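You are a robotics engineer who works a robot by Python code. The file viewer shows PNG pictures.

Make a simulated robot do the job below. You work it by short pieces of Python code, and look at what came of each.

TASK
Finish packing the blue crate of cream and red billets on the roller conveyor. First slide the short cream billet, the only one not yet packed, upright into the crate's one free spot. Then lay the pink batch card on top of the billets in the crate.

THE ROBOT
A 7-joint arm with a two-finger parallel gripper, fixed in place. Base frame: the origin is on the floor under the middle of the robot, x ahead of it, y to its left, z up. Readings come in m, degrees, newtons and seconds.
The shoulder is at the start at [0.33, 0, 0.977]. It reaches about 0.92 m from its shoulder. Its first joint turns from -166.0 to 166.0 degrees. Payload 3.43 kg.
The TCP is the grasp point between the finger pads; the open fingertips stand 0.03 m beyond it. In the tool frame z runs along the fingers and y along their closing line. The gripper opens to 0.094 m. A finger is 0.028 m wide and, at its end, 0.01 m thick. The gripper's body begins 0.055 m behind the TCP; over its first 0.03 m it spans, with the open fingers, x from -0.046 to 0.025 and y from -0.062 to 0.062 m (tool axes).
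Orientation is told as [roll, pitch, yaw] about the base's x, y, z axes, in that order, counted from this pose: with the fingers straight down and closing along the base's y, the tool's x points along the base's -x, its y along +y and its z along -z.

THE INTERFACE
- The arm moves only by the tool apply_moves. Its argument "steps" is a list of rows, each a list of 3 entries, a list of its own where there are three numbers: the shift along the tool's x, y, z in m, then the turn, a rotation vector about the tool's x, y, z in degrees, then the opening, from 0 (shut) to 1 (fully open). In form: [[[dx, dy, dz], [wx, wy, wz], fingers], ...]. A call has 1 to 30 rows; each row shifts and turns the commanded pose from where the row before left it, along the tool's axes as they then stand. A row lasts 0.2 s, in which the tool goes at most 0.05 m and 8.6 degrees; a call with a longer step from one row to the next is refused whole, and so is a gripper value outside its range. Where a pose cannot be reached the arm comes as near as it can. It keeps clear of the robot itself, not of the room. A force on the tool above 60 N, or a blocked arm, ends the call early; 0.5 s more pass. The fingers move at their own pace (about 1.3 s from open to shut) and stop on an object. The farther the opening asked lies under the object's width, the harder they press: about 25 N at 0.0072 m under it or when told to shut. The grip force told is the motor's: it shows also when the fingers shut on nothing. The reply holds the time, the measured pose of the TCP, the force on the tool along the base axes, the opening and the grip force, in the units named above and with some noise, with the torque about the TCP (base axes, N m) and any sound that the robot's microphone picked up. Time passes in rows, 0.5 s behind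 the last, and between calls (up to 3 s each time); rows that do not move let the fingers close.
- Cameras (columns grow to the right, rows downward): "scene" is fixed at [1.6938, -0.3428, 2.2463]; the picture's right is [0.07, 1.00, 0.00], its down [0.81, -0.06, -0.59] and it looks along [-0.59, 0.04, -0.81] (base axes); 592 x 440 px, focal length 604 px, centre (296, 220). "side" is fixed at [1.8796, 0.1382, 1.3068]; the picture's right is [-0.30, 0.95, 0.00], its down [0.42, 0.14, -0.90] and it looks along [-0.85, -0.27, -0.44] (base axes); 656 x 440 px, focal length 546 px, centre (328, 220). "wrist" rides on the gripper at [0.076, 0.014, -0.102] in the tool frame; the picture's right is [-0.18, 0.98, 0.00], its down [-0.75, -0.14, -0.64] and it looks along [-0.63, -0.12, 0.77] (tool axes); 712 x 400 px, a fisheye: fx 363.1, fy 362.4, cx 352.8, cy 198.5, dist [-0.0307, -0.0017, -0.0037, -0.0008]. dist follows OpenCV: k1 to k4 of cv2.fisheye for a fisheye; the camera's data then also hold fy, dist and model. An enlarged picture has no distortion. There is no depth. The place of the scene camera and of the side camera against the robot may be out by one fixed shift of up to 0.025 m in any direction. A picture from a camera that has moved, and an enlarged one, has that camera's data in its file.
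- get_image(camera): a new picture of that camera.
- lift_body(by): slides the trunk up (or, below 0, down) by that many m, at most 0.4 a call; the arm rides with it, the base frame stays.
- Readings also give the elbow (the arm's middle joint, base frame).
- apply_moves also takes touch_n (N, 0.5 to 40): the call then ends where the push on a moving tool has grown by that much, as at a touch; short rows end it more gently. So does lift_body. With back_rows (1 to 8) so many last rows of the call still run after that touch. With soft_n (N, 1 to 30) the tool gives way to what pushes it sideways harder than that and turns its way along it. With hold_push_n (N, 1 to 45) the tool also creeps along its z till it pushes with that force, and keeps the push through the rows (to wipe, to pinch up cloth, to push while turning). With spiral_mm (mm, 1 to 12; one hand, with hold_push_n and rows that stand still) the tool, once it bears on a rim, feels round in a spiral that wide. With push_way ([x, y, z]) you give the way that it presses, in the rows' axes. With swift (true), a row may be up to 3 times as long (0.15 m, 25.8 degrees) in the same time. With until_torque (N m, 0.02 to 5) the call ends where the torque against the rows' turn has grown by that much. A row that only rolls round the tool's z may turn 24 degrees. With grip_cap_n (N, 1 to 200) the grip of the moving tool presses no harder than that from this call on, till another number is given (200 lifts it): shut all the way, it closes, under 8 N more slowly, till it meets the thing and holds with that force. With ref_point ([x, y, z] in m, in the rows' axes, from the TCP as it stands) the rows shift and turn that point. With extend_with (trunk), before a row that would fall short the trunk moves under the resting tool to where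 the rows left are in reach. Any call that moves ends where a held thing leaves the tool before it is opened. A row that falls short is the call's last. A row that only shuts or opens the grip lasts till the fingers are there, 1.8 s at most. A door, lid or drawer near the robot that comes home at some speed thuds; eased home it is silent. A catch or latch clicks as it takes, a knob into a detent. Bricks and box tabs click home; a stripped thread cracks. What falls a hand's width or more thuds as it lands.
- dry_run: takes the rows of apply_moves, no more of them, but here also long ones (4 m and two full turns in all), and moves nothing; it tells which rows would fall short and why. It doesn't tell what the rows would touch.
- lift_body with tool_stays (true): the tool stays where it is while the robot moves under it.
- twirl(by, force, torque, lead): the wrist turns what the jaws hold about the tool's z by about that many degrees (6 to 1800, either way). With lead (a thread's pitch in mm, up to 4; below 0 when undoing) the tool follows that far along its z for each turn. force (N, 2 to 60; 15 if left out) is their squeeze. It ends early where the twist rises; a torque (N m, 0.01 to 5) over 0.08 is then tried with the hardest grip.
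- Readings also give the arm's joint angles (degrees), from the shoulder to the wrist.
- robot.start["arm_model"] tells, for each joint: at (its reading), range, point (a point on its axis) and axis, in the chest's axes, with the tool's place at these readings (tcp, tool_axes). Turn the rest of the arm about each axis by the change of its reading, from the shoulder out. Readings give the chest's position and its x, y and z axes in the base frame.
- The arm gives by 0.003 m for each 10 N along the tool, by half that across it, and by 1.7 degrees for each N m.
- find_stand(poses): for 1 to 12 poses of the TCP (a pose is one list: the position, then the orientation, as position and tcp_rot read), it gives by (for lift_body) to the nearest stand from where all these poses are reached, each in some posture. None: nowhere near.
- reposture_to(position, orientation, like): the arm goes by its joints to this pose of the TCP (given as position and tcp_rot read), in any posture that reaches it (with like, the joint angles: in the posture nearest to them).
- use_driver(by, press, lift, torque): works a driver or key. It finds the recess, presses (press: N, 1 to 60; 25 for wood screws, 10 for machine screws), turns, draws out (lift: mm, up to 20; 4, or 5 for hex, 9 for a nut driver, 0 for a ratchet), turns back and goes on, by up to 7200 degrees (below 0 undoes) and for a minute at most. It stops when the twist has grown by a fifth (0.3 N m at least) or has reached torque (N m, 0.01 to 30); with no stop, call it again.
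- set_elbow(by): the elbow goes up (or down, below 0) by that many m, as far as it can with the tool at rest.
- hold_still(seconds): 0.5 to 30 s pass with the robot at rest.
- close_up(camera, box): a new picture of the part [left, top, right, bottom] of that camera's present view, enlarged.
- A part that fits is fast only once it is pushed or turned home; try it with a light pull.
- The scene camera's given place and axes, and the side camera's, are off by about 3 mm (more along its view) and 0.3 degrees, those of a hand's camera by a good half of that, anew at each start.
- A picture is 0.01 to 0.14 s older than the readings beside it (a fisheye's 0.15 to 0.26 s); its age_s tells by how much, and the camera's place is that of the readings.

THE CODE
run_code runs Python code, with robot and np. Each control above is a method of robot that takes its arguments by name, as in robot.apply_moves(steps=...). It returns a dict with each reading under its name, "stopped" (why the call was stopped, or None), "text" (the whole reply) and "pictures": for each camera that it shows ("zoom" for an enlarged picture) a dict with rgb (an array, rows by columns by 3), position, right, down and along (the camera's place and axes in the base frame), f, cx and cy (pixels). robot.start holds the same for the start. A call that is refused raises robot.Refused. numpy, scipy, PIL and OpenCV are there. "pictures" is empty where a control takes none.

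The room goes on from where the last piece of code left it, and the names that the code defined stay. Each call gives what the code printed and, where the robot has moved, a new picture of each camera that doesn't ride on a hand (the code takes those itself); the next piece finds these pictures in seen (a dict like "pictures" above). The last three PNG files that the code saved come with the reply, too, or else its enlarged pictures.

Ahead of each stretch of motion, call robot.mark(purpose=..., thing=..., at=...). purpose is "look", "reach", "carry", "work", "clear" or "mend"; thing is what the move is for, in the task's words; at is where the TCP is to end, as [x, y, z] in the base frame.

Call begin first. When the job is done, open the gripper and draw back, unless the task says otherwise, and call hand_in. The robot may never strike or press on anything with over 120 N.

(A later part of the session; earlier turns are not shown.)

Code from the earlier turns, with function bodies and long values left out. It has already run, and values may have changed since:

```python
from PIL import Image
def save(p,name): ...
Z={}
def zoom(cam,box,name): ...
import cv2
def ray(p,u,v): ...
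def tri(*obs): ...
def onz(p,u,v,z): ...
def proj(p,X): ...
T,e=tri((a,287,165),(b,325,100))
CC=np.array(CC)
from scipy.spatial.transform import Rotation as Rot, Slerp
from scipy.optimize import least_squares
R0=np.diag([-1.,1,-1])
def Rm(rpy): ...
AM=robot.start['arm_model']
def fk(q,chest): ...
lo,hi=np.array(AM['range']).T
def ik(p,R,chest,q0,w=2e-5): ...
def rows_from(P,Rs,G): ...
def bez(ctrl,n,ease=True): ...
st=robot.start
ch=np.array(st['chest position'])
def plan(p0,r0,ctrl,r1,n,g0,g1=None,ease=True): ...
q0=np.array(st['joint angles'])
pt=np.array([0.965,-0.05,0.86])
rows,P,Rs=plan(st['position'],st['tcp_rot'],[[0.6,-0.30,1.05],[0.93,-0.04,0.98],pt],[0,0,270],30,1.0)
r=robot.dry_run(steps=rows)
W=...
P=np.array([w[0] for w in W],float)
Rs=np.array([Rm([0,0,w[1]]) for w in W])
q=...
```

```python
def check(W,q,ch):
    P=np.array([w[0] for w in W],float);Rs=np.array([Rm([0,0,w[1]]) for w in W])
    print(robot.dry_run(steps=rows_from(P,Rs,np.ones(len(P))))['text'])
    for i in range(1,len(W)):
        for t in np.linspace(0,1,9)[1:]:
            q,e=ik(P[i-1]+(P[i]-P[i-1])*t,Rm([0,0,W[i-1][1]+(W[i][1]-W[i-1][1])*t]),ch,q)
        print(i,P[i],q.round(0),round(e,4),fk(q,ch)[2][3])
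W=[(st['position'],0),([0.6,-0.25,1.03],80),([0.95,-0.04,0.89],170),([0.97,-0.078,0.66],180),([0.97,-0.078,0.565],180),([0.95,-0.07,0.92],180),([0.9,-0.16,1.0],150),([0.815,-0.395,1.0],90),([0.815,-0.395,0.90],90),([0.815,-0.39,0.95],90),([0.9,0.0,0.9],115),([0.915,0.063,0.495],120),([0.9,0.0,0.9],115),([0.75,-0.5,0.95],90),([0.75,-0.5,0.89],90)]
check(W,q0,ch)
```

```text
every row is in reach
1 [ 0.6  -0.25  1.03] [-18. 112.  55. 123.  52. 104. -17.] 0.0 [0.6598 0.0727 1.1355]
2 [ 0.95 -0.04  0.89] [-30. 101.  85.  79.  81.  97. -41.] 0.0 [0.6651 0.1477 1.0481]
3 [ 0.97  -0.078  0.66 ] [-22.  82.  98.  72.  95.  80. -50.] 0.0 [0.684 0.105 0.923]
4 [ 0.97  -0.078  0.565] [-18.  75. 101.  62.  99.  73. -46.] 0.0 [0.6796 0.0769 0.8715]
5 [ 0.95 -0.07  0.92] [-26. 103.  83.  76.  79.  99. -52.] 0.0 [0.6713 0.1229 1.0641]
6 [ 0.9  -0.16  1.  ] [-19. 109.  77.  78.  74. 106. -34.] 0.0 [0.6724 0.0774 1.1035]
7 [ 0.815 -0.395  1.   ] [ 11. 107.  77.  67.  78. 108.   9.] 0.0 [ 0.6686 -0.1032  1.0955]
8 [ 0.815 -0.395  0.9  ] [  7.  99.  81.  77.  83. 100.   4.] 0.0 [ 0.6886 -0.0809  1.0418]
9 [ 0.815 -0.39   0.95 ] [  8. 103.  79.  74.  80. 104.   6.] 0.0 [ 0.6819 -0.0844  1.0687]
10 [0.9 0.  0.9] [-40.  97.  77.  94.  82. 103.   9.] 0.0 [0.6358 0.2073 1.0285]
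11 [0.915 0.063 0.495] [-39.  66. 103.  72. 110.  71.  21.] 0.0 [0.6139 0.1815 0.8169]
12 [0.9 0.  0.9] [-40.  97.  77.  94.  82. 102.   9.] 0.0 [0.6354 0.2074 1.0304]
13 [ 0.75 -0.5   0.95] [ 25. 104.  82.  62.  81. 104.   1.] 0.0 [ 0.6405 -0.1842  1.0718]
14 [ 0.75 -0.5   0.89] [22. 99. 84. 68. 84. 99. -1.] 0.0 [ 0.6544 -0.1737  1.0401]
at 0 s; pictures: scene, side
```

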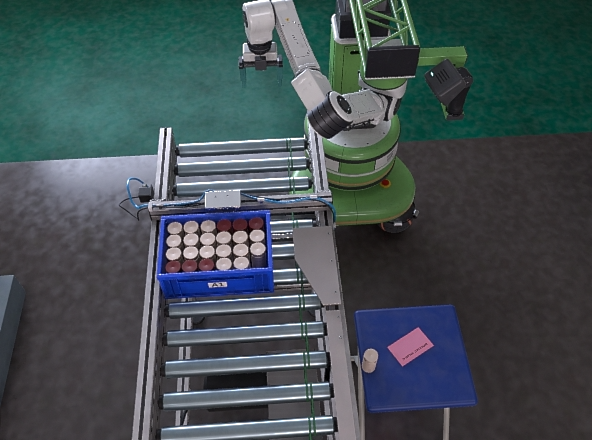

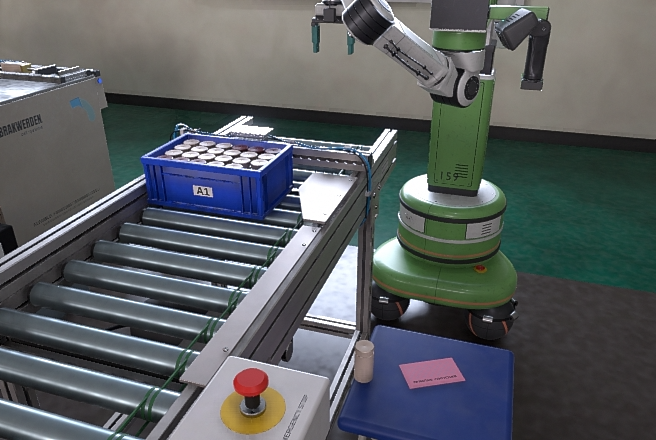

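```python
rows,P,Rs=plan(st['position'],st['tcp_rot'],[[0.6,-0.27,1.06],[0.96,-0.03,1.0],[0.968,-0.06,0.77]],[0,0,180],26,1.0,0.75)
print(robot.dry_run(steps=rows)['text'],max(np.linalg.norm(r[0]) for r in rows),max(np.linalg.norm(r[1]) for r in rows))
robot.mark(purpose='reach',thing='short cream billet',at=[0.970,-0.078,0.567])
cur=robot.apply_moves(steps=rows);print(cur['text'])
Wp={}
def wrist(name):
    r=robot.get_image(camera='wrist');p=r['pictures']['wrist'];Wp[name]=p;save(p,name+'.png');return p
wrist('w1')
```

```text
every row is in reach 0.03688914898764404 7.830434782608726
time: 6.0
position: [0.9689, -0.0589, 0.7698]
tcp_rot: [0.2, -0.1, -179.8]
contact_force: [-0.8, 0.2, 0.2]
ft_torque: [0.03, 0.0, -0.03]
finger_gap: 0.071
gripper_force: 0.1
joint angles: [-25.8, 92.6, 93.7, 76.1, 86.5, 87.1, -50.3]
elbow: [0.6823, 0.1249, 0.9911]
joints allow a turn about the tool's z of: [220.0, -120.0]
trunk travel left (down, up): [-0.172, 0.438]
chest position: [0.3306, -0.0002, 0.9765]
chest axes: [[1.0, 0.0, -0.0003], [0.0, 1.0, 0.0], [0.0003, 0.0, 1.0]]
at 6 s; pictures: scene, side, w1.png
```

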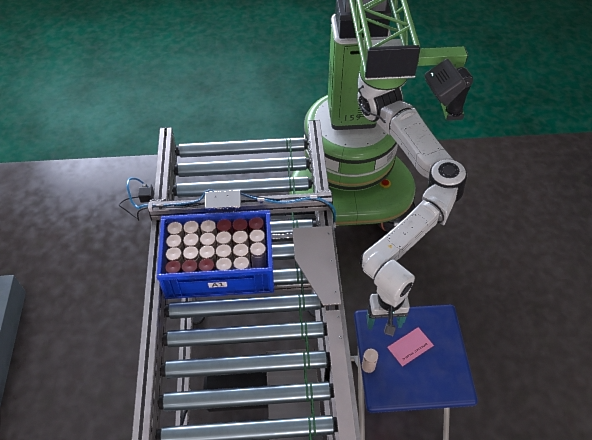

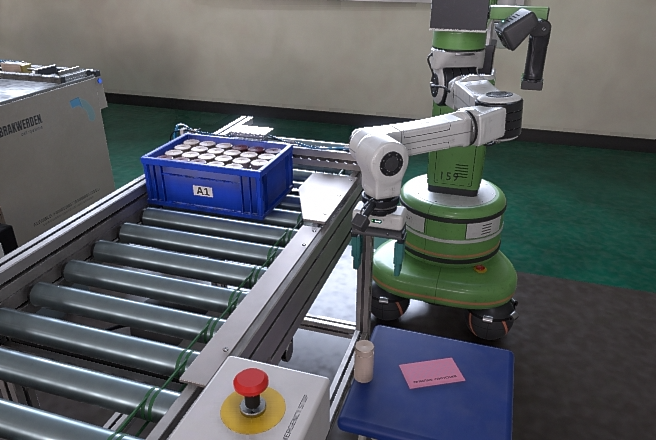

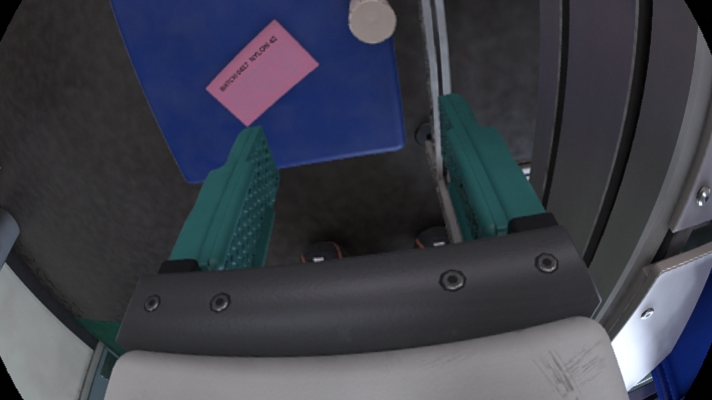

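```python
w=Wp['w1'];print({k:v for k,v in w.items() if k!='rgb'})
for z in (0.545,0.55,0.555): print(onz(w,373,21,z))
for z in (0.46,0.467,0.475):
    C=np.array([onz(w,*uv,z) for uv in ((319,64),(247,127),(206,89),(274,19))]);print(z,C,C.mean(0)-CC.mean(0),np.linalg.norm(C-np.roll(C,1,0),axis=1))
print(np.linalg.norm(CC-np.roll(CC,1,0),axis=1))
zoom('scene',[320,220,450,345],'sc_w1')
zoom('side',[310,110,450,290],'sd_w1')
zoom('wrist',[190,0,410,135],'w1z')
```

```text
{'position': array([ 1.0452, -0.073 ,  0.8727]), 'right': array([-0.181 , -0.9835,  0.0037]), 'down': array([-0.7518,  0.1408,  0.6441]), 'along': array([-0.634 ,  0.1138, -0.765 ]), 'f': 363.1, 'cx': 352.8, 'cy': 198.5, 'fy': 362.4, 'dist': array([-0.0307, -0.0017, -0.0037, -0.0008]), 'model': 'fisheye', 'age_s': 0.23}
[ 0.9744 -0.0795  0.545 ]
[ 0.9755 -0.0794  0.55  ]
[ 0.9766 -0.0793  0.555 ]
0.46 [[ 0.915  -0.01    0.46  ]
 [ 0.8509  0.1037  0.46  ]
 [ 0.9182  0.1398  0.46  ]
 [ 0.9822  0.028   0.46  ]] [-0.0016 -0.0072 -0.0068] [0.0773 0.1305 0.0764 0.1288]
0.467 [[ 0.9172 -0.0111  0.467 ]
 [ 0.8542  0.1007  0.467 ]
 [ 0.9204  0.1362  0.467 ]
 [ 0.9833  0.0263  0.467 ]] [ 0.0006 -0.0096  0.0002] [0.0759 0.1283 0.0751 0.1266]
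0.475 [[ 0.9197 -0.0123  0.475 ]
 [ 0.858   0.0972  0.475 ]
 [ 0.9228  0.1321  0.475 ]
 [ 0.9845  0.0244  0.475 ]] [ 0.0031 -0.0123  0.0082] [0.0744 0.1258 0.0736 0.1241]
[0.0752 0.127  0.0749 0.1272]
sc_w1 (440, 592, 3) {'position': array([ 1.6938, -0.3428,  2.2463]), 'right': array([0.0684, 0.9977, 0.    ]), 'down': array([ 0.8062, -0.0553, -0.5891]), 'along': array([-0.5877,  0.0403, -0.8081]), 'f': 2127.6, 'cx': -17.3, 'cy': 0.0, 'age_s': 0.128}
sd_w1 (440, 656, 3) {'position': array([1.8796, 0.1382, 1.3068]), 'right': array([-0.3048,  0.9524,  0.    ]), 'down': array([ 0.4223,  0.1352, -0.8963]), 'along': array([-0.8536, -0.2732, -0.4434]), 'f': 1335.0, 'cx': 200.9, 'cy': 268.9, 'age_s': 0.115}
w1z (712, 712, 3) {'position': array([ 1.0452, -0.073 ,  0.8727]), 'right': array([-0.181 , -0.9835,  0.0037]), 'down': array([-0.7518,  0.1408,  0.6441]), 'along': array([-0.634 ,  0.1138, -0.765 ]), 'f': 968.8, 'cx': 537.9, 'cy': 771.2, 'age_s': 0.23}
at 6 s; pictures: sc_w1.png, sd_w1.png, w1z.png
```

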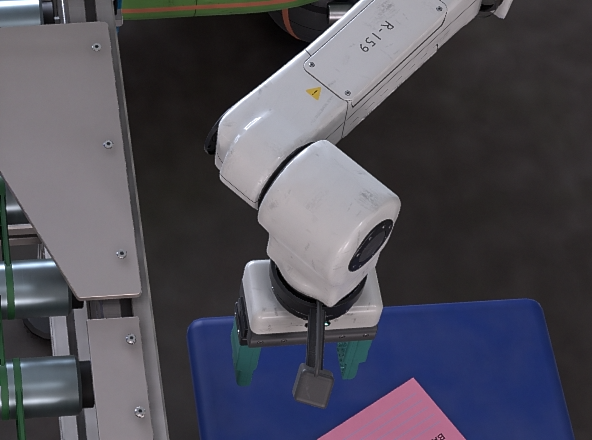

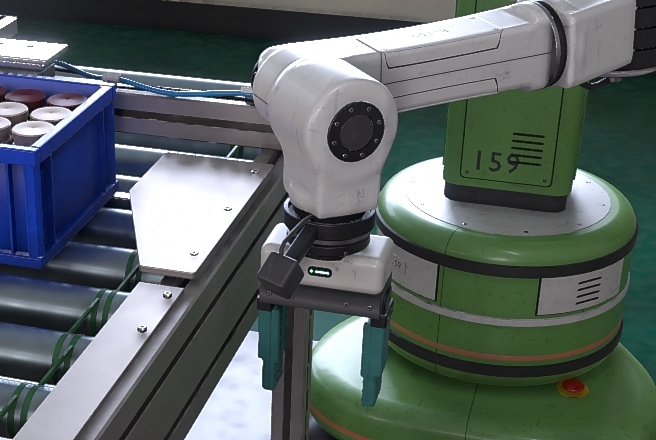

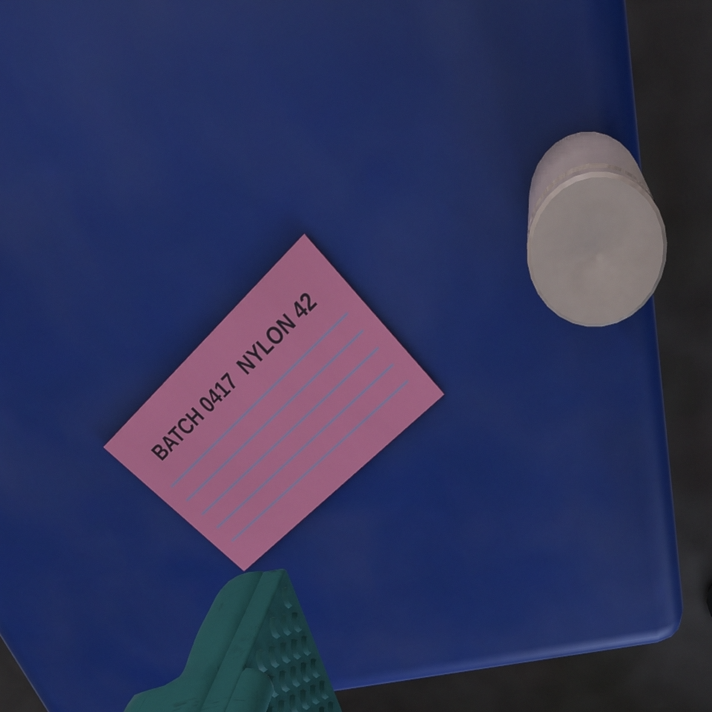

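```python
SH=np.array([0.0,0.0096,-0.001])  # fixed-camera reading minus true
a=Z['sc_w1'];b=Z['sd_w1']
q=np.array(cur['joint angles']);ch=np.array(cur['chest position'])
p,R,pts,axs=fk(q,ch);print(p,pts[5],axs[5])
print(proj(a,pts[5]+SH),proj(b,pts[5]+SH))
print('cap out',tri((a,370,246),(b,356,131))[0]-SH)
print('cap in',tri((a,205,148),(b,251,80)),onz(a,205,148,0.975)-SH,onz(a,219,178,0.96)-SH)
print('tips',tri((a,251,386),(b,275,390))[0]-SH,tri((a,341,380),(b,361,405))[0]-SH)
# rail from wrist + fixed
print('screws',tri((w,703,197),),) if 0 else None
def sh(p):
    d=dict(p);d['position']=np.array(p['position'])-SH;return d
print(tri((w,703,197),(sh(a),131,339),(sh(b),167,295)))
print(tri((w,647,314),(sh(a),121,254),(sh(b),194,253)))
def ony(p,u,v,y):
    o,d=ray(p,u,v);return o+d*(y-o[1])/d[1]
for uv in ((540,30),(538,120),(567,100),(636,100),(696,100),(708,100)):
    print(uv,[ony(w,*uv,y) for y in (-0.165,-0.17,-0.175)])
for uv in ((128,130),(146,280),(161,410)):
    print(uv,[ony(sh(a),*uv,y) for y in (-0.16,-0.165,-0.17,-0.175)])
for uv in ((280,265),(220,360),(175,435)):
    print(uv,[ony(sh(b),*uv,y) for y in (-0.16,-0.165,-0.17,-0.175)])
z=Z['w1z']
for zz in (0.545,0.55): print(onz(z,599,259,zz))
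print(tri((z,599,259),(sh(Z['sc_billet']),287,165),(sh(Z['sd_billet']),325,100)))
```

```text
[ 0.9692 -0.0593  0.7714] [ 0.9695 -0.0593  0.9764] [ 0.7674  0.6412 -0.0013]
[[335.597  215.8816]] [[335.6903 114.6657]]
cap out [ 0.9935 -0.0392  0.9744]
cap in (array([ 0.9077, -0.1317,  0.974 ]), [0.0002758589314015091, 0.0002758589314015293]) [ 0.9085 -0.1417  0.976 ] [ 0.9247 -0.1326  0.961 ]
tips [ 0.9818 -0.0957  0.7418] [ 0.9809 -0.0252  0.7406]
(array([ 0.9692, -0.1916,  0.8082]), [0.0008619549854354048, 0.0005969349516840213, 0.0011828528416471871])
(array([ 0.8995, -0.1914,  0.8143]), [0.0011316609346367966, 0.0002532034987708241, 0.0012725911901431042])
(540, 30) [array([ 0.9953, -0.165 ,  0.6961]), array([ 0.9926, -0.17  ,  0.6865]), array([ 0.9899, -0.175 ,  0.6769])]
(538, 120) [array([ 0.9407, -0.165 ,  0.6991]), array([ 0.935 , -0.17  ,  0.6896]), array([ 0.9293, -0.175 ,  0.6802])]
(567, 100) [array([ 0.9688, -0.165 ,  0.7294]), array([ 0.9646, -0.17  ,  0.7216]), array([ 0.9605, -0.175 ,  0.7138])]
(636, 100) [array([ 0.9943, -0.165 ,  0.7796]), array([ 0.9915, -0.17  ,  0.7745]), array([ 0.9887, -0.175 ,  0.7695])]
(696, 100) [array([ 1.0098, -0.165 ,  0.8083]), array([ 1.0078, -0.17  ,  0.8048]), array([ 1.0059, -0.175 ,  0.8013])]
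(708, 100) [array([ 1.0125, -0.165 ,  0.8132]), array([ 1.0107, -0.17  ,  0.8099]), array([ 1.009 , -0.175 ,  0.8067])]
(128, 130) [array([ 0.7163, -0.16  ,  0.7014]), array([ 0.7417, -0.165 ,  0.7416]), array([ 0.7671, -0.17  ,  0.7818]), array([ 0.7925, -0.175 ,  0.822 ])]
(146, 280) [array([ 0.8576, -0.16  ,  0.6926]), array([ 0.8793, -0.165 ,  0.733 ]), array([ 0.901 , -0.17  ,  0.7734]), array([ 0.9228, -0.175 ,  0.8138])]
(161, 410) [array([ 0.9691, -0.16  ,  0.6816]), array([ 0.9879, -0.165 ,  0.7223]), array([ 1.0067, -0.17  ,  0.763 ]), array([ 1.0256, -0.175 ,  0.8037])]
(280, 265) [array([ 0.7196, -0.16  ,  0.722 ]), array([ 0.6995, -0.165 ,  0.7119]), array([ 0.6794, -0.17  ,  0.7017]), array([ 0.6593, -0.175 ,  0.6916])]
(220, 360) [array([ 0.9238, -0.16  ,  0.7261]), array([ 0.9072, -0.165 ,  0.7161]), array([ 0.8906, -0.17  ,  0.706 ]), array([ 0.8741, -0.175 ,  0.6959])]
(175, 435) [array([ 1.0447, -0.16  ,  0.7251]), array([ 1.0302, -0.165 ,  0.715 ]), array([ 1.0158, -0.17  ,  0.7049]), array([ 1.0013, -0.175 ,  0.6948])]
[ 0.9717 -0.0797  0.545 ]
[ 0.9728 -0.0796  0.55  ]
(array([ 0.9729, -0.0789,  0.5494]), [0.0007655829539068627, 0.0012136121548248764, 0.0006565861539360941])
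at 6 s; pictures: none, as the robot has not moved
```

```python
Rc=Rm(cur['tcp_rot']);pc=np.array(cur['position'])
for p_,q_ in (((325,409),(288,295)),((292,400),(257,282)),((334,378),(302,268)),((300,364),(274,251))):
    X,e=tri((sh(a),*p_),(sh(b),*q_));print(Rc.T@(X-pc),e)
def Rlean(yaw,t):  # lean about the closing line, wrist toward tool -x
    return Rm([0,0,yaw])@Rot.from_rotvec([0,np.radians(t),0]).as_matrix()
LEAN=22
Rg=Rlean(90,LEAN);print(Rg)
BT=np.array([0.9728,-0.0793,0.5495])
cp_tool=np.array([-0.002,0,0.0235])     # middle of the contact line on the pads
Pg=BT-[0,0,0.0065]-Rg@cp_tool;print('grasp tcp',Pg)
Ppre=Pg+np.array([0,0.008,0.05])
P,u=bez([pc,[0.97,-0.045,0.73],Ppre],16)
e1=np.clip(u*1.25,0,1)
Rs=np.array([Rlean(180.2-90.2*x,LEAN*y) for x,y in zip(u,e1)]);Rs[0]=Rc
campts=np.array([[x,y,z] for x in (0.06,0.108) for y in (-0.005,0.035) for z in (-0.09,-0.135)]+[[x,y,z] for x in (-0.046,0.025) for y in (-0.062,0.062) for z in (-0.055,-0.11)])
qq=q
for p_,R_ in list(zip(P,Rs))+[(Pg,Rg)]:
    qq,e=ik(p_,R_,ch,qq);_,_,pts,axs=fk(qq,ch)
    Cw=campts@R_.T+p_;k=Cw[:,1].argmin()
    print(p_,qq.round(0),round(e,4),'hand',Cw[k],'housing',(pts[5]-0.095*axs[5])[1:]-[0.025,0])
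rows=rows_from(P,Rs,np.full(len(P),0.75))
print(robot.dry_run(steps=rows)['text'],max(np.linalg.norm(r[1]) for r in rows))
PP=np.array([pc,Ppre,Pg,[0.96,-0.05,0.9],[0.9,-0.17,1.0],[0.817,-0.385,1.0],[0.817,-0.385,0.9]]);RR=np.array([Rc]+[Rg]*6)
print(robot.dry_run(steps=rows_from(PP,RR,np.ones(7)))['text'])
for i in range(3,7):
    for t in np.linspace(0,1,9)[1:]: qq,e=ik(PP[i-1]+(PP[i]-PP[i-1])*t,Rg,ch,qq)
    print(PP[i],qq.round(0),round(e,4),fk(qq,ch)[2][3])
```

```text
[ 0.0955  0.0101 -0.1036] [0.0005668767233009438, 0.0005668767233011215]
[ 0.0894  0.0337 -0.1077] [0.000309114583985388, 0.00030911458398528746]
[ 0.0799  0.0037 -0.1188] [8.167650959092899e-05, 8.167650959086565e-05]
[ 0.0702  0.0268 -0.1243] [0.00011423582595263226, 0.0001142358259524177]
[[-0.     -1.     -0.    ]
 [-0.9272  0.     -0.3746]
 [ 0.3746  0.     -0.9272]]
grasp tcp [ 0.9728 -0.0724  0.5655]
[ 0.9689 -0.0589  0.7698] [-26.  92.  94.  76.  87.  87. -50.] 0.0 hand [ 0.9232 -0.1209  0.8251] housing [-0.1441  0.9751]
[ 0.969 -0.058  0.767] [-26.  92.  94.  77.  87.  86. -49.] 0.0 hand [ 0.9918 -0.1206  0.8222] housing [-0.1433  0.9713]
[ 0.9691 -0.0565  0.7612] [-27.  92.  94.  78.  88.  85. -46.] 0.0 hand [ 0.9871 -0.1203  0.8168] housing [-0.1405  0.9642]
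[ 0.9694 -0.0549  0.7523] [-28.  91.  95.  80.  90.  83. -42.] 0.0 hand [ 0.98   -0.1198  0.8086] housing [-0.1363  0.9535]
[ 0.9697 -0.0536  0.7404] [-30.  90.  96.  82.  92.  80. -36.] 0.0 hand [ 0.9703 -0.1187  0.7975] housing [-0.1302  0.9394]
[ 0.97   -0.0531  0.7285] [-31.  89.  96.  84.  94.  77. -30.] 0.0 hand [ 1.0429 -0.1241  0.8317] housing [-0.1237  0.9257]
[ 0.9703 -0.0532  0.7165] [-32.  87.  97.  85.  96.  74. -23.] 0.0 hand [ 1.0308 -0.1304  0.8232] housing [-0.1168  0.9126]
[ 0.9706 -0.0536  0.7046] [-33.  86.  97.  86.  97.  71. -16.] 0.0 hand [ 1.0182 -0.1351  0.8145] housing [-0.1097  0.9001]
[ 0.9709 -0.0544  0.6926] [-34.  84.  97.  86.  97.  69.  -8.] 0.0 hand [ 1.0053 -0.1381  0.8057] housing [-0.1026  0.8886]
[ 0.9712 -0.0554  0.6807] [-35.  83.  97.  85.  97.  67.   1.] 0.0 hand [ 0.9927 -0.1394  0.7968] housing [-0.0958  0.8782]
[ 0.9715 -0.0567  0.6688] [-35.  81.  97.  84.  95.  65.  10.] 0.0 hand [ 0.9804 -0.1389  0.7878] housing [-0.0893  0.8688]
[ 0.9718 -0.0581  0.6569] [-35.  79.  96.  82.  93.  64.  20.] 0.0 hand [ 0.9689 -0.1368  0.7786] housing [-0.0833  0.8606]
[ 0.9721 -0.0597  0.6451] [-34.  78.  95.  79.  90.  64.  31.] 0.0 hand [ 0.9585 -0.1336  0.769 ] housing [-0.0785  0.8532]
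[ 0.9724 -0.0615  0.6333] [-33.  76.  94.  74.  88.  66.  41.] 0.0 hand [ 0.9499 -0.1331  0.7572] housing [-0.0802  0.8464]
[ 0.9726 -0.0629  0.6244] [-31.  76.  93.  71.  86.  67.  48.] 0.0 hand [ 0.9438 -0.1322  0.7483] housing [-0.0823  0.8409]
[ 0.9727 -0.0639  0.6185] [-30.  75.  93.  68.  85.  68.  53.] 0.0 hand [ 0.9398 -0.1313  0.7424] housing [-0.084   0.8369]
[ 0.9728 -0.0644  0.6155] [-29.  75.  93.  67.  85.  69.  55.] 0.0 hand [ 0.9778 -0.1308  0.7394] housing [-0.085   0.8349]
[ 0.9728 -0.0724  0.5655] [-26.  71.  93.  60.  86.  66.  59.] 0.0 hand [ 0.9778 -0.1388  0.6894] housing [-0.096   0.7861]
every row is in reach 7.2533875189765915
every row is in reach
[ 0.96 -0.05  0.9 ] [-34.  97.  78.  76.  70.  88.  46.] 0.0 [0.6552 0.175  1.0309]
[ 0.9  -0.17  1.  ] [-28. 107.  74.  84.  64.  88.  28.] 0.0 [0.659  0.1321 1.0934]
[ 0.817 -0.385  1.   ] [ -6. 110.  79.  84.  68.  80.   7.] 0.0 [ 0.6778 -0.0034  1.1124]
[ 0.817 -0.385  0.9  ] [ -8. 103.  86.  93.  75.  71.   4.] 0.0 [0.6926 0.0118 1.0648]
at 6 s; pictures: scene, side
```

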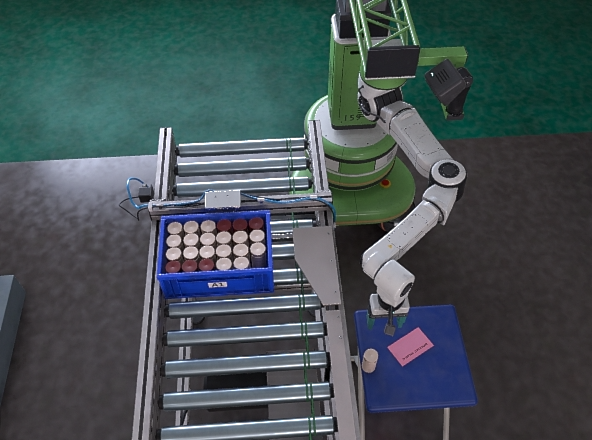

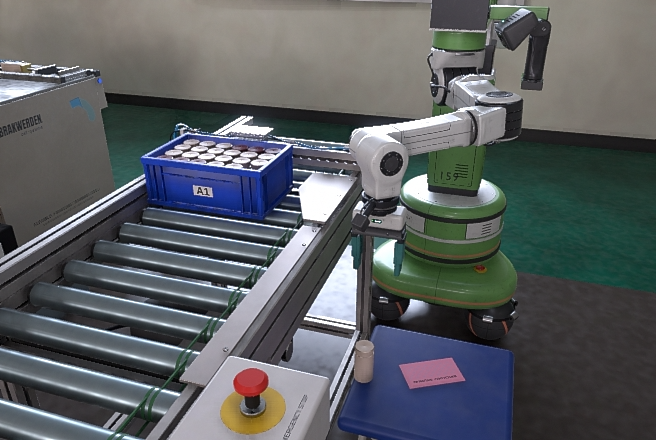

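```python
LEAN=18
Rg=Rlean(90,LEAN)
Pg=BT-[0,0,0.0065]-Rg@cp_tool
Ppre=Pg+np.array([0,0.006,0.045])
P,u=bez([pc,[0.97,-0.05,0.73],Ppre],15)
e1=np.clip(u*1.3,0,1)
Rs=np.array([Rlean(180.1-90.1*x,LEAN*y) for x,y in zip(u,e1)])
rows=rows_from(P,Rs,np.full(len(P),0.75))
robot.mark(purpose='reach',thing='short cream billet',at=[float(x) for x in Pg])
cur=robot.apply_moves(steps=rows);print(cur['text'],Ppre,Rot.from_matrix(Rg@R0.T).as_euler('xyz',degrees=True))
wrist('w2')
zoom('wrist',[240,0,480,200],'w2z')
zoom('side',[325,280,415,390],'sd_w2')
```

```text
time: 9.5
position: [0.9701, -0.0687, 0.6125]
tcp_rot: [0.1, 18.2, 89.9]
contact_force: [0.3, 0.3, 0.8]
ft_torque: [0.01, -0.03, 0.0]
finger_gap: 0.071
gripper_force: 0.1
joint angles: [-27.7, 76.4, 95.3, 67.8, 86.2, 68.5, 52.4]
elbow: [0.6647, 0.1353, 0.884]
joints allow a turn about the tool's z of: [120.0, -250.0]
trunk travel left (down, up): [-0.172, 0.438]
chest position: [0.3306, -0.0001, 0.9765]
chest axes: [[1.0, 0.0, -0.0002], [0.0, 1.0, 0.0], [0.0002, 0.0, 1.0]] [ 0.9728 -0.0679  0.611 ] [-0. 18. 90.]
w2z (712, 712, 3) {'position': array([ 0.9571, -0.1093,  0.7324]), 'right': array([-0.9824,  0.1781, -0.0566]), 'down': array([0.1445, 0.9162, 0.3737]), 'along': array([ 0.1185,  0.359 , -0.9259]), 'f': 908.6, 'cx': 332.4, 'cy': 650.4, 'age_s': 0.225}
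sd_w2 (440, 656, 3) {'position': array([1.8796, 0.1382, 1.3068]), 'right': array([-0.3048,  0.9524,  0.    ]), 'down': array([ 0.4223,  0.1352, -0.8963]), 'along': array([-0.8536, -0.2732, -0.4434]), 'f': 2184.6, 'cx': 160.0, 'cy': -240.0, 'age_s': 0.109}
at 9 s; pictures: scene, side, w2.png, w2z.png, sd_w2.png
```

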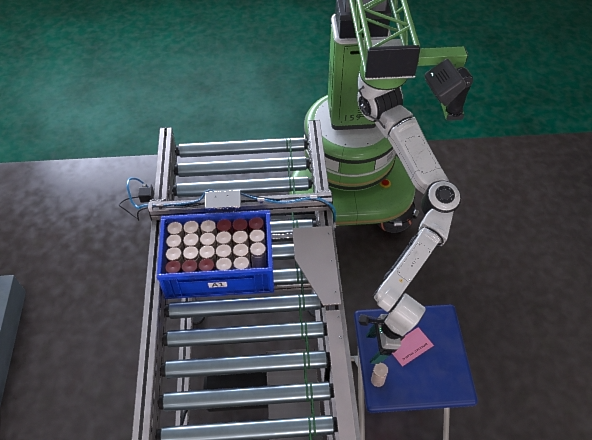

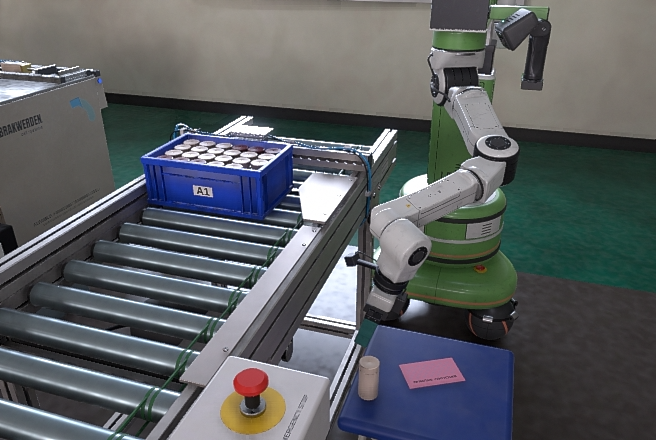

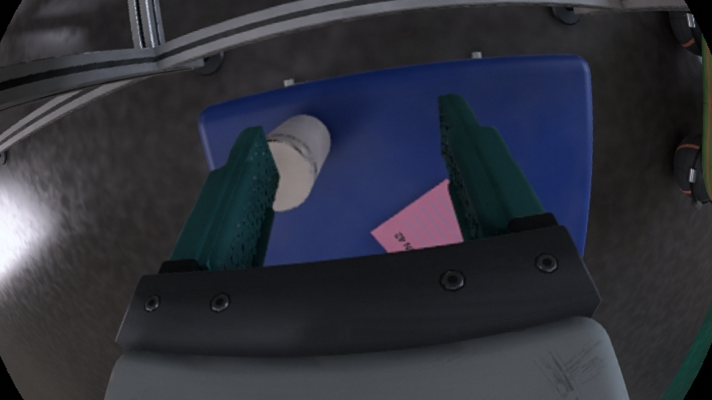

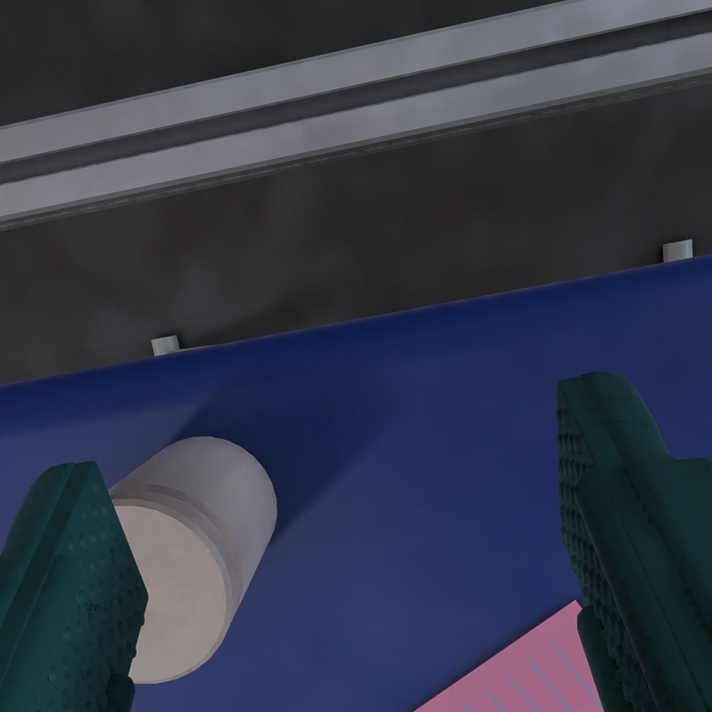

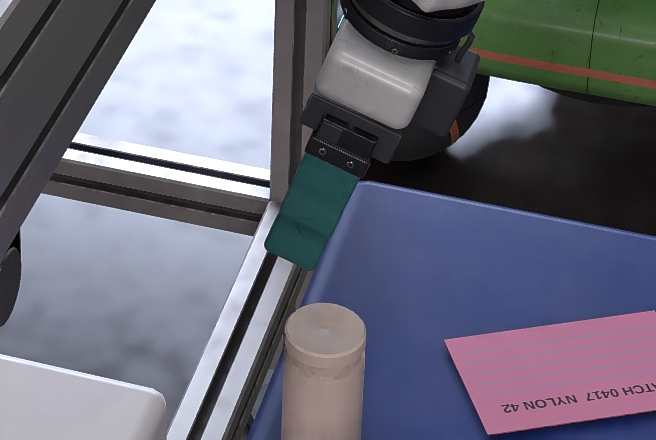

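```python
zoom('scene',[359,352,399,392],'sc_billet2')
zoom('side',[340,348,400,405],'sd_billet2')
zoom('scene',[150,195,290,305],'sc_crate2')
print(np.abs(Z['sc_crate2']['rgb'].astype(float)-Z['sc_crate']['rgb']).mean())
```

```text
sc_billet2 (440, 592, 3) {'position': array([ 1.6938, -0.3428,  2.2463]), 'right': array([0.0684, 0.9977, 0.    ]), 'down': array([ 0.8062, -0.0553, -0.5891]), 'along': array([-0.5877,  0.0403, -0.8081]), 'f': 6648.9, 'cx': -617.0, 'cy': -1452.0, 'age_s': 0.123}
sd_billet2 (440, 656, 3) {'position': array([1.8796, 0.1382, 1.3068]), 'right': array([-0.3048,  0.9524,  0.    ]), 'down': array([ 0.4223,  0.1352, -0.8963]), 'along': array([-0.8536, -0.2732, -0.4434]), 'f': 4215.8, 'cx': 3.8, 'cy': -988.1, 'age_s': 0.109}
sc_crate2 (440, 592, 3) {'position': array([ 1.6938, -0.3428,  2.2463]), 'right': array([0.0684, 0.9977, 0.    ]), 'down': array([ 0.8062, -0.0553, -0.5891]), 'along': array([-0.5877,  0.0403, -0.8081]), 'f': 2417.8, 'cx': 600.0, 'cy': 100.0, 'age_s': 0.123}
2.840097768222768
at 9 s; pictures: sc_billet2.png, sd_billet2.png, sc_crate2.png
```

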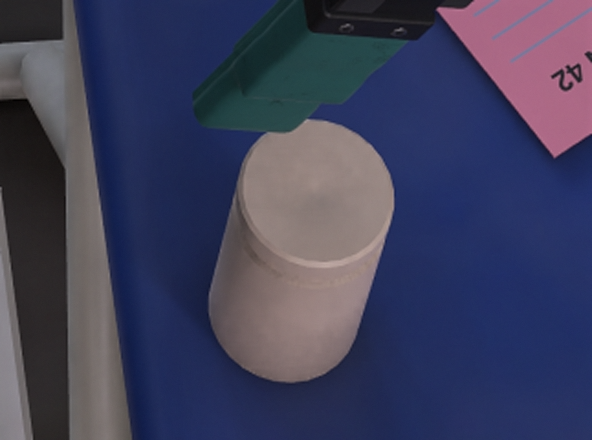

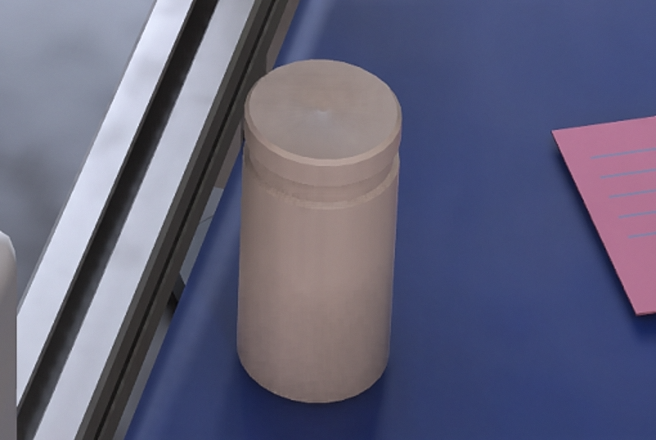

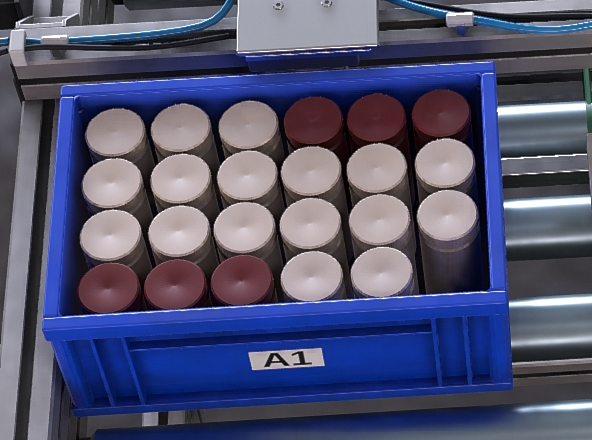

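```python
a=Z['sc_billet2'];b=Z['sd_billet2']
T2,e=tri((sh(a),316,190),(sh(b),323,110));print(T2,e,T2-(T-SH))
print('card corner',tri((sh(a),554,158),(sh(b),636,316)),CC[3]-SH)
def fitcirc(p,uvs,z):
    X=np.array([onz(p,u,v,z)[:2] for u,v in uvs])
    s=least_squares(lambda c:np.linalg.norm(X-c[:2],axis=1)-c[2],np.r_[X.mean(0),0.02]);return s.x,np.abs(s.fun).max()
z=Z['w2z']
def overlay(p,curves,name,scale=1):
    im=np.ascontiguousarray(np.asarray(p['rgb']).astype(np.uint8)).copy()
    if scale!=1: im=cv2.resize(im,None,fx=scale,fy=scale,interpolation=cv2.INTER_CUBIC)
    for C in curves:
        for u,v in proj(p,C)*scale: cv2.circle(im,(int(round(u)),int(round(v))),1,(255,255,0),-1)
    Image.fromarray(im).save(name)
def circ(c,r=0.0208,n=48):
    t=np.linspace(0,2*np.pi,n,endpoint=False);return np.stack([c[0]+r*np.cos(t),c[1]+r*np.sin(t),c[2]+0*t],1)
overlay(z,[circ(T2,0.0195),circ([T2[0],T2[1],0.467])],'ov.png')
print(fitcirc(z,[(130,504),(170,516),(205,550),(226,600),(215,650),(185,677),(150,683)],0.5495))
pc=np.array(cur['position'])
print(robot.dry_run(steps=rows_from(np.array([pc,[1.02,-0.055,0.566]]),np.array([Rg,Rg]),[1,1]))['text'])
for L in (18,12,8):
    qq,e=ik(np.array([1.02,-0.055,0.566]),Rlean(90,L),ch,np.array(cur['joint angles']));_,_,pts,axs=fk(qq,ch);print(L,qq,e,pts[3],(pts[5]-0.095*axs[5])[1]-0.02)
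```

```text
[ 1.0195 -0.0565  0.5492] [0.0010186254060942535, 0.0010186254060943502] [ 0.0462  0.022  -0.0006]
card corner (array([0.982 , 0.0261, 0.467 ]), [0.0010132812273471344, 0.001013281227347125]) [0.9821 0.0261 0.468 ]
(array([ 1.0211, -0.0569,  0.0205]), np.float64(0.0006157840137666279))
would fall short: row 1 (row 1: the arm is stretched; short by 0.008 m and 0.0 degrees; the last pose is in reach with the trunk moved by -0.05 m; with extend_with the robot looks for a place from which the rows are in reach)
18 [-6.7269 71.4393 79.1299 23.1721 89.3612 72.2539 78.0651] 0.004384237217301559 [0.6863 0.0047 0.8654] -0.10030724720805212
12 [-5.1083 72.5071 85.4348 23.2278 89.3788 71.8864 74.4473] 0.0030596917178542338 [ 0.6871 -0.0058  0.8681] -0.12191284515985638
8 [-3.9557 73.1113 89.4753 23.2419 89.512  71.8347 72.0318] 0.0027719315056139444 [ 0.6873 -0.0131  0.8693] -0.13586629600465483
at 9 s; pictures: scene, side, ov.png
```

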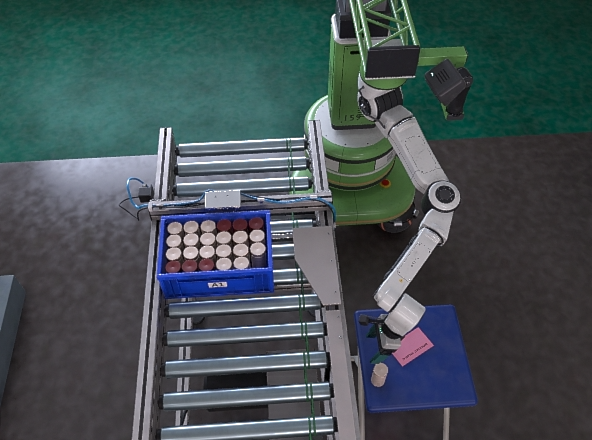

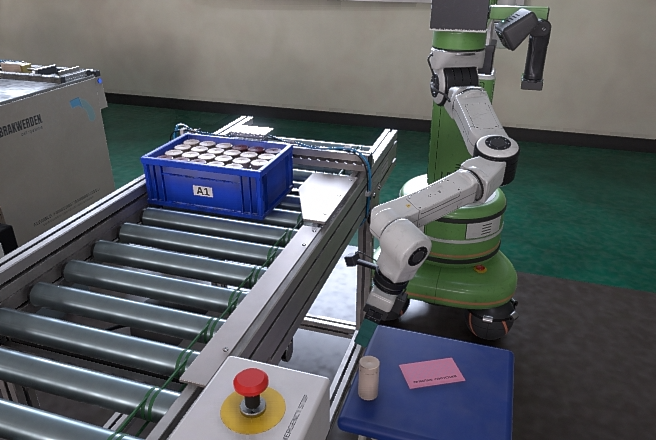

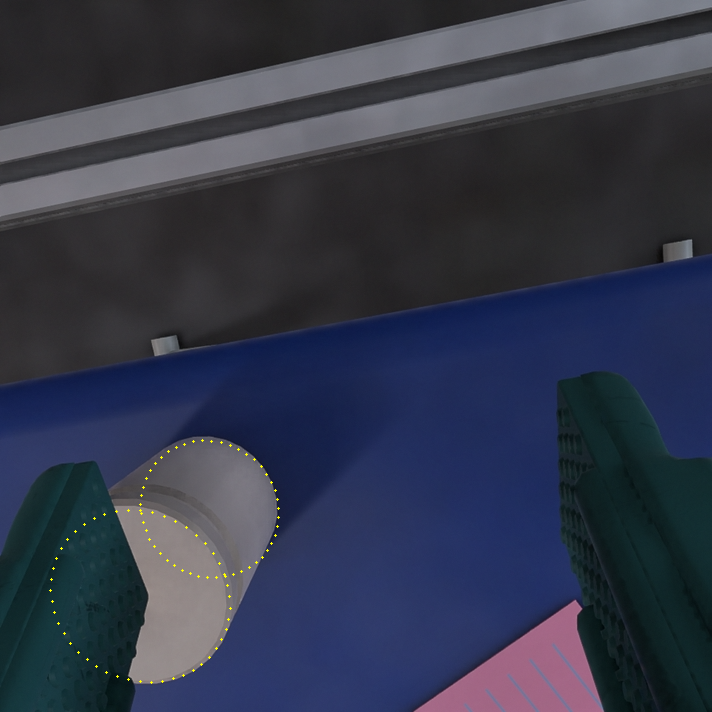

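```python
BT=np.array([1.0203,-0.057,0.5495])
Pg=BT-[0,0,0.0065]-Rg@cp_tool
robot.mark(purpose='reach',thing='short cream billet',at=[float(x) for x in Pg])
cur=robot.lift_body(by=-0.11,tool_stays=True);print(cur['text'])
pc=np.array(cur['position'])
P,u=bez([pc,[1.012,-0.052,0.612],Pg+[0,0.002,0.045],Pg],8)
rows=rows_from(P,np.array([Rg]*len(P)),np.full(len(P),0.75))
print(P);print(robot.dry_run(steps=rows)['text'])
z=zoom('wrist',[240,0,480,200],'w3z');overlay(z,[circ(BT,0.0195),circ([BT[0],BT[1],0.467])],'w3z.png')
```

```text
time: 11.5
position: [0.9713, -0.0684, 0.6116]
tcp_rot: [0.1, 18.2, 90.0]
contact_force: [0.1, -0.4, -0.1]
ft_torque: [-0.03, 0.0, 0.0]
finger_gap: 0.071
gripper_force: 0.0
joint angles: [-30.5, 85.0, 90.4, 75.2, 81.5, 75.7, 47.1]
elbow: [0.6646, 0.1529, 0.8351]
trunk travel left (down, up): [-0.062, 0.548]
chest position: [0.3297, -0.0001, 0.8674]
chest axes: [[1.0, 0.0, -0.0003], [0.0, 1.0, -0.0001], [0.0003, 0.0001, 1.0]]
[[ 0.9713 -0.0684  0.6116]
 [ 0.9757 -0.0666  0.6116]
 [ 0.9846 -0.0631  0.6116]
 [ 0.9979 -0.0579  0.6107]
 [ 1.0105 -0.0533  0.6062]
 [ 1.0178 -0.0512  0.5944]
 [ 1.0199 -0.0511  0.5803]
 [ 1.0203 -0.0514  0.5707]
 [ 1.0203 -0.0516  0.566 ]]
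every row is in reach
w3z (712, 712, 3) {'position': array([ 0.9572, -0.1091,  0.7348]), 'right': array([-0.9829,  0.1752, -0.0571]), 'down': array([0.1415, 0.916 , 0.3753]), 'along': array([ 0.118 ,  0.3608, -0.9251]), 'f': 908.6, 'cx': 332.4, 'cy': 650.4, 'age_s': 0.219}
at 12 s; pictures: scene, side, w3z.png
```

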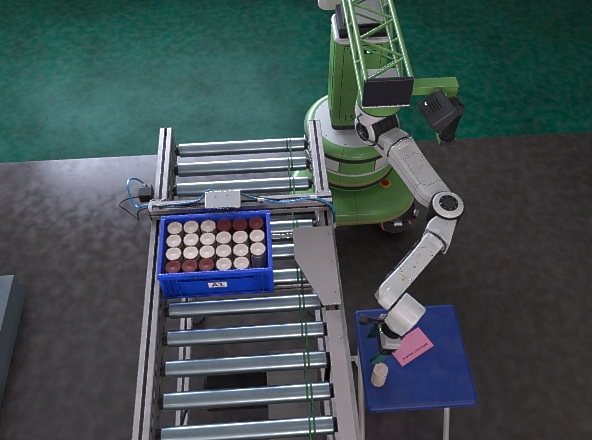

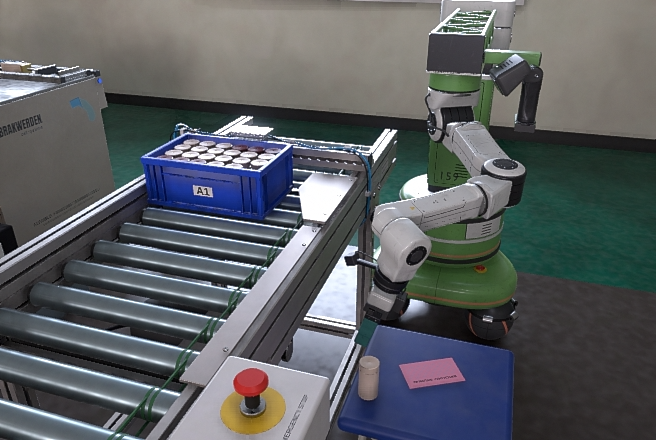

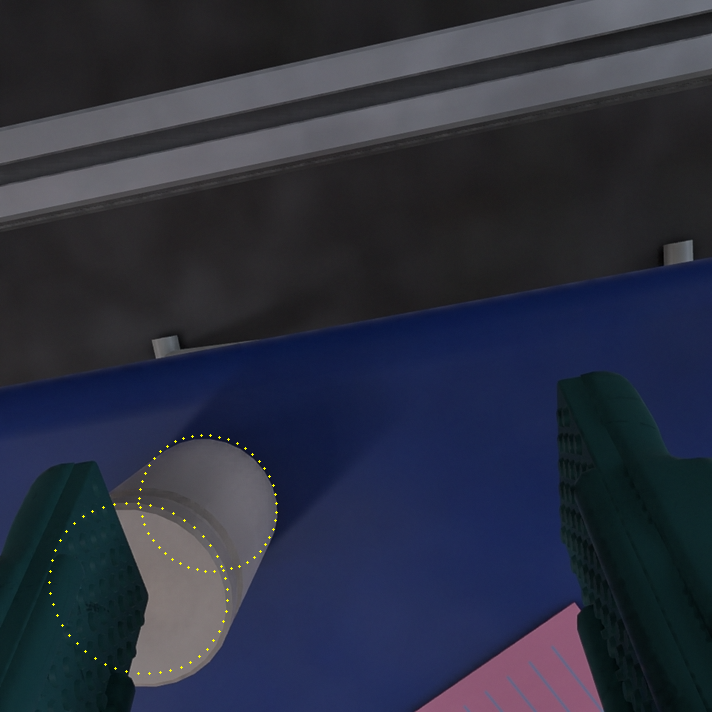

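```python
pc=np.array([0.9712,-0.0683,0.612])
P,u=bez([pc,[1.012,-0.052,0.612],Pg+[0,0.002,0.045],Pg+[0,0.0003,0]],8)
rows=rows_from(P,np.array([Rg]*len(P)),0.75-0.1*u)
cur=robot.apply_moves(steps=rows);print(cur['text'],Pg)
z=zoom('wrist',[230,60,490,270],'w4z');overlay(z,[circ(BT,0.0195),circ([BT[0],BT[1],0.467])],'w4z.png')
zoom('side',[335,315,425,405],'sd_w4');zoom('scene',[350,330,420,395],'sc_w4')
```

```text
time: 13.7
position: [1.0208, -0.0513, 0.5652]
tcp_rot: [0.1, 18.2, 89.8]
contact_force: [0.2, 0.3, -0.1]
ft_torque: [0.02, 0.0, 0.01]
finger_gap: 0.0598
gripper_force: 0.0
joint angles: [-19.4, 81.3, 89.1, 48.6, 80.9, 76.4, 63.3]
elbow: [0.6923, 0.0871, 0.8115]
joints allow a turn about the tool's z of: [110.0, -240.0]
trunk travel left (down, up): [-0.062, 0.548]
chest position: [0.3296, -0.0002, 0.8679]
chest axes: [[1.0, 0.0, -0.0003], [0.0, 1.0, 0.0], [0.0003, 0.0, 1.0]] [ 1.0203 -0.0516  0.566 ]
w4z (712, 712, 3) {'position': array([ 1.0059, -0.092 ,  0.6872]), 'right': array([-0.9822,  0.1794, -0.057 ]), 'down': array([0.1456, 0.9158, 0.3744]), 'along': array([ 0.1194,  0.3594, -0.9255]), 'f': 891.8, 'cx': 334.1, 'cy': 452.7, 'age_s': 0.222}
sd_w4 (440, 656, 3) {'position': array([1.8796, 0.1382, 1.3068]), 'right': array([-0.3048,  0.9524,  0.    ]), 'down': array([ 0.4223,  0.1352, -0.8963]), 'along': array([-0.8536, -0.2732, -0.4434]), 'f': 2670.0, 'cx': 73.8, 'cy': -464.4, 'age_s': 0.14}
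sc_w4 (440, 592, 3) {'position': array([ 1.6938, -0.3428,  2.2463]), 'right': array([0.0684, 0.9977, 0.    ]), 'down': array([ 0.8062, -0.0553, -0.5891]), 'along': array([-0.5877,  0.0403, -0.8081]), 'f': 4091.6, 'cx': -306.5, 'cy': -744.6, 'age_s': 0.121}
at 14 s; pictures: scene, side, w4z.png, sd_w4.png, sc_w4.png
```

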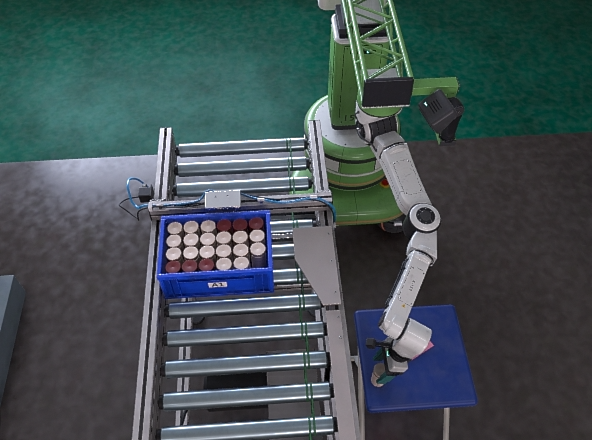

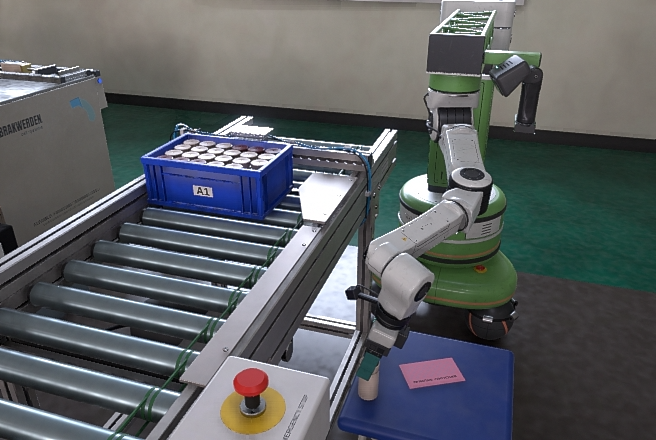

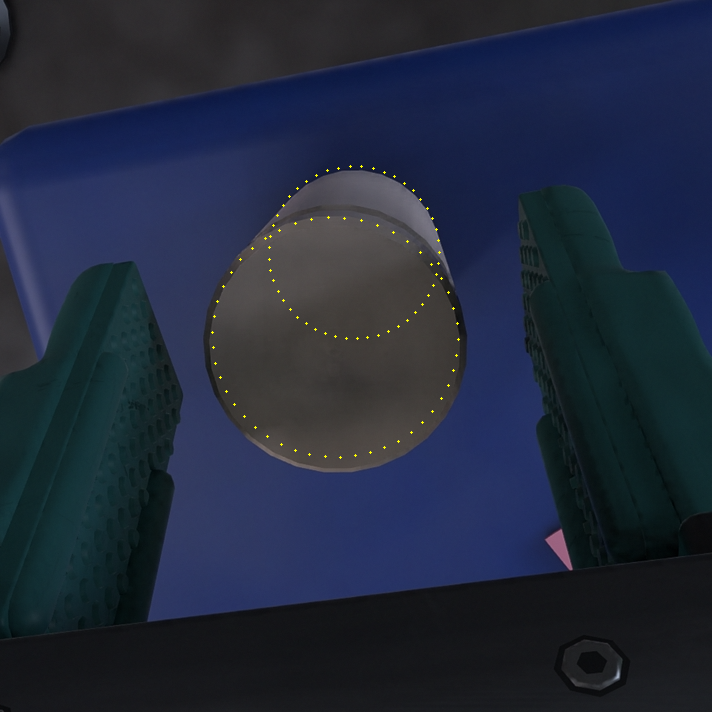

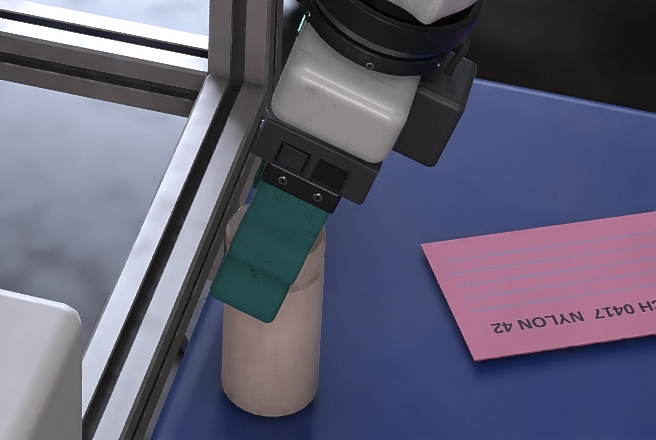

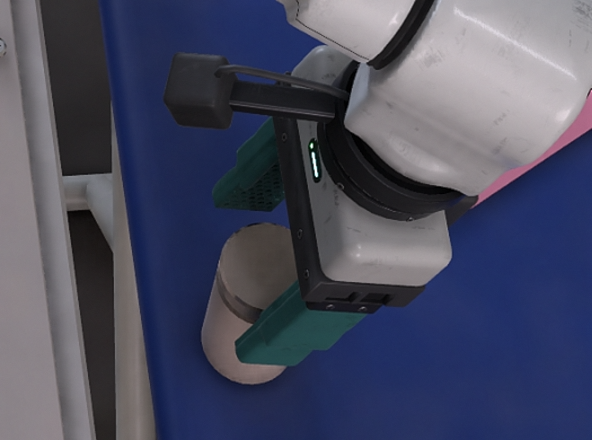

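```python
cur=robot.apply_moves(steps=[[[0,0,0],[0,0,0],0.0]]);print(cur['text'])
p_grasp=np.array(cur['position'])
z=zoom('wrist',[230,60,490,270],'w5z')
if 0.037<cur['finger_gap']<0.044 and cur['gripper_force']>10:
    robot.mark(purpose='carry',thing='short cream billet',at=[0.817,-0.389,0.903])
    cur=robot.lift_body(by=0.18);print(cur['text'])
    z=zoom('wrist',[230,60,490,270],'w6z')
    zoom('side',[325,225,435,345],'sd_w6')
```

```text
time: 14.9
position: [1.0204, -0.0518, 0.565]
tcp_rot: [0.2, 18.1, 90.0]
contact_force: [0.1, 0.5, 0.5]
mean force: [0.08, 0.0, 0.11]
ft_torque: [0.0, -0.03, -0.01]
finger_gap: 0.0409
gripper_force: 24.9
joint angles: [-19.4, 81.3, 89.2, 48.7, 80.9, 76.5, 63.2]
elbow: [0.6923, 0.0871, 0.8115]
joints allow a turn about the tool's z of: [110.0, -240.0]
trunk travel left (down, up): [-0.062, 0.548]
chest position: [0.3297, -0.0002, 0.8679]
chest axes: [[1.0, 0.0, -0.0003], [0.0, 1.0, 0.0], [0.0003, 0.0, 1.0]]
w5z (712, 712, 3) {'position': array([ 1.0057, -0.0925,  0.687 ]), 'right': array([-0.9823,  0.1792, -0.0553]), 'down': array([0.146 , 0.9156, 0.3748]), 'along': array([ 0.1178,  0.36  , -0.9255]), 'f': 891.8, 'cx': 334.1, 'cy': 452.7, 'age_s': 0.217}
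time: 17.9
position: [1.0197, -0.0515, 0.7456]
tcp_rot: [0.2, 18.1, 90.0]
contact_force: [-0.1, 0.2, -1.1]
ft_torque: [0.01, 0.01, -0.01]
finger_gap: 0.0409
gripper_force: 24.9
joint angles: [-19.4, 81.5, 89.3, 48.8, 80.6, 76.5, 63.1]
elbow: [0.6913, 0.0866, 0.9933]
trunk travel left (down, up): [-0.242, 0.368]
chest position: [0.3306, 0.0002, 1.0472]
chest axes: [[1.0, 0.0, -0.0003], [0.0, 1.0, 0.0], [0.0003, 0.0, 1.0]]
w6z (712, 712, 3) {'position': array([ 1.0069, -0.0921,  0.8676]), 'right': array([-0.9824,  0.1786, -0.0557]), 'down': array([0.145 , 0.9147, 0.3773]), 'along': array([ 0.1185,  0.3625, -0.9244]), 'f': 891.8, 'cx': 334.1, 'cy': 452.7, 'age_s': 0.227}
sd_w6 (440, 656, 3) {'position': array([1.8796, 0.1382, 1.3068]), 'right': array([-0.3048,  0.9524,  0.    ]), 'down': array([ 0.4223,  0.1352, -0.8963]), 'along': array([-0.8536, -0.2732, -0.4434]), 'f': 2002.5, 'cx': 137.3, 'cy': -18.3, 'age_s': 0.111}
at 18 s; pictures: scene, side, w5z.png, w6z.png, sd_w6.png
```

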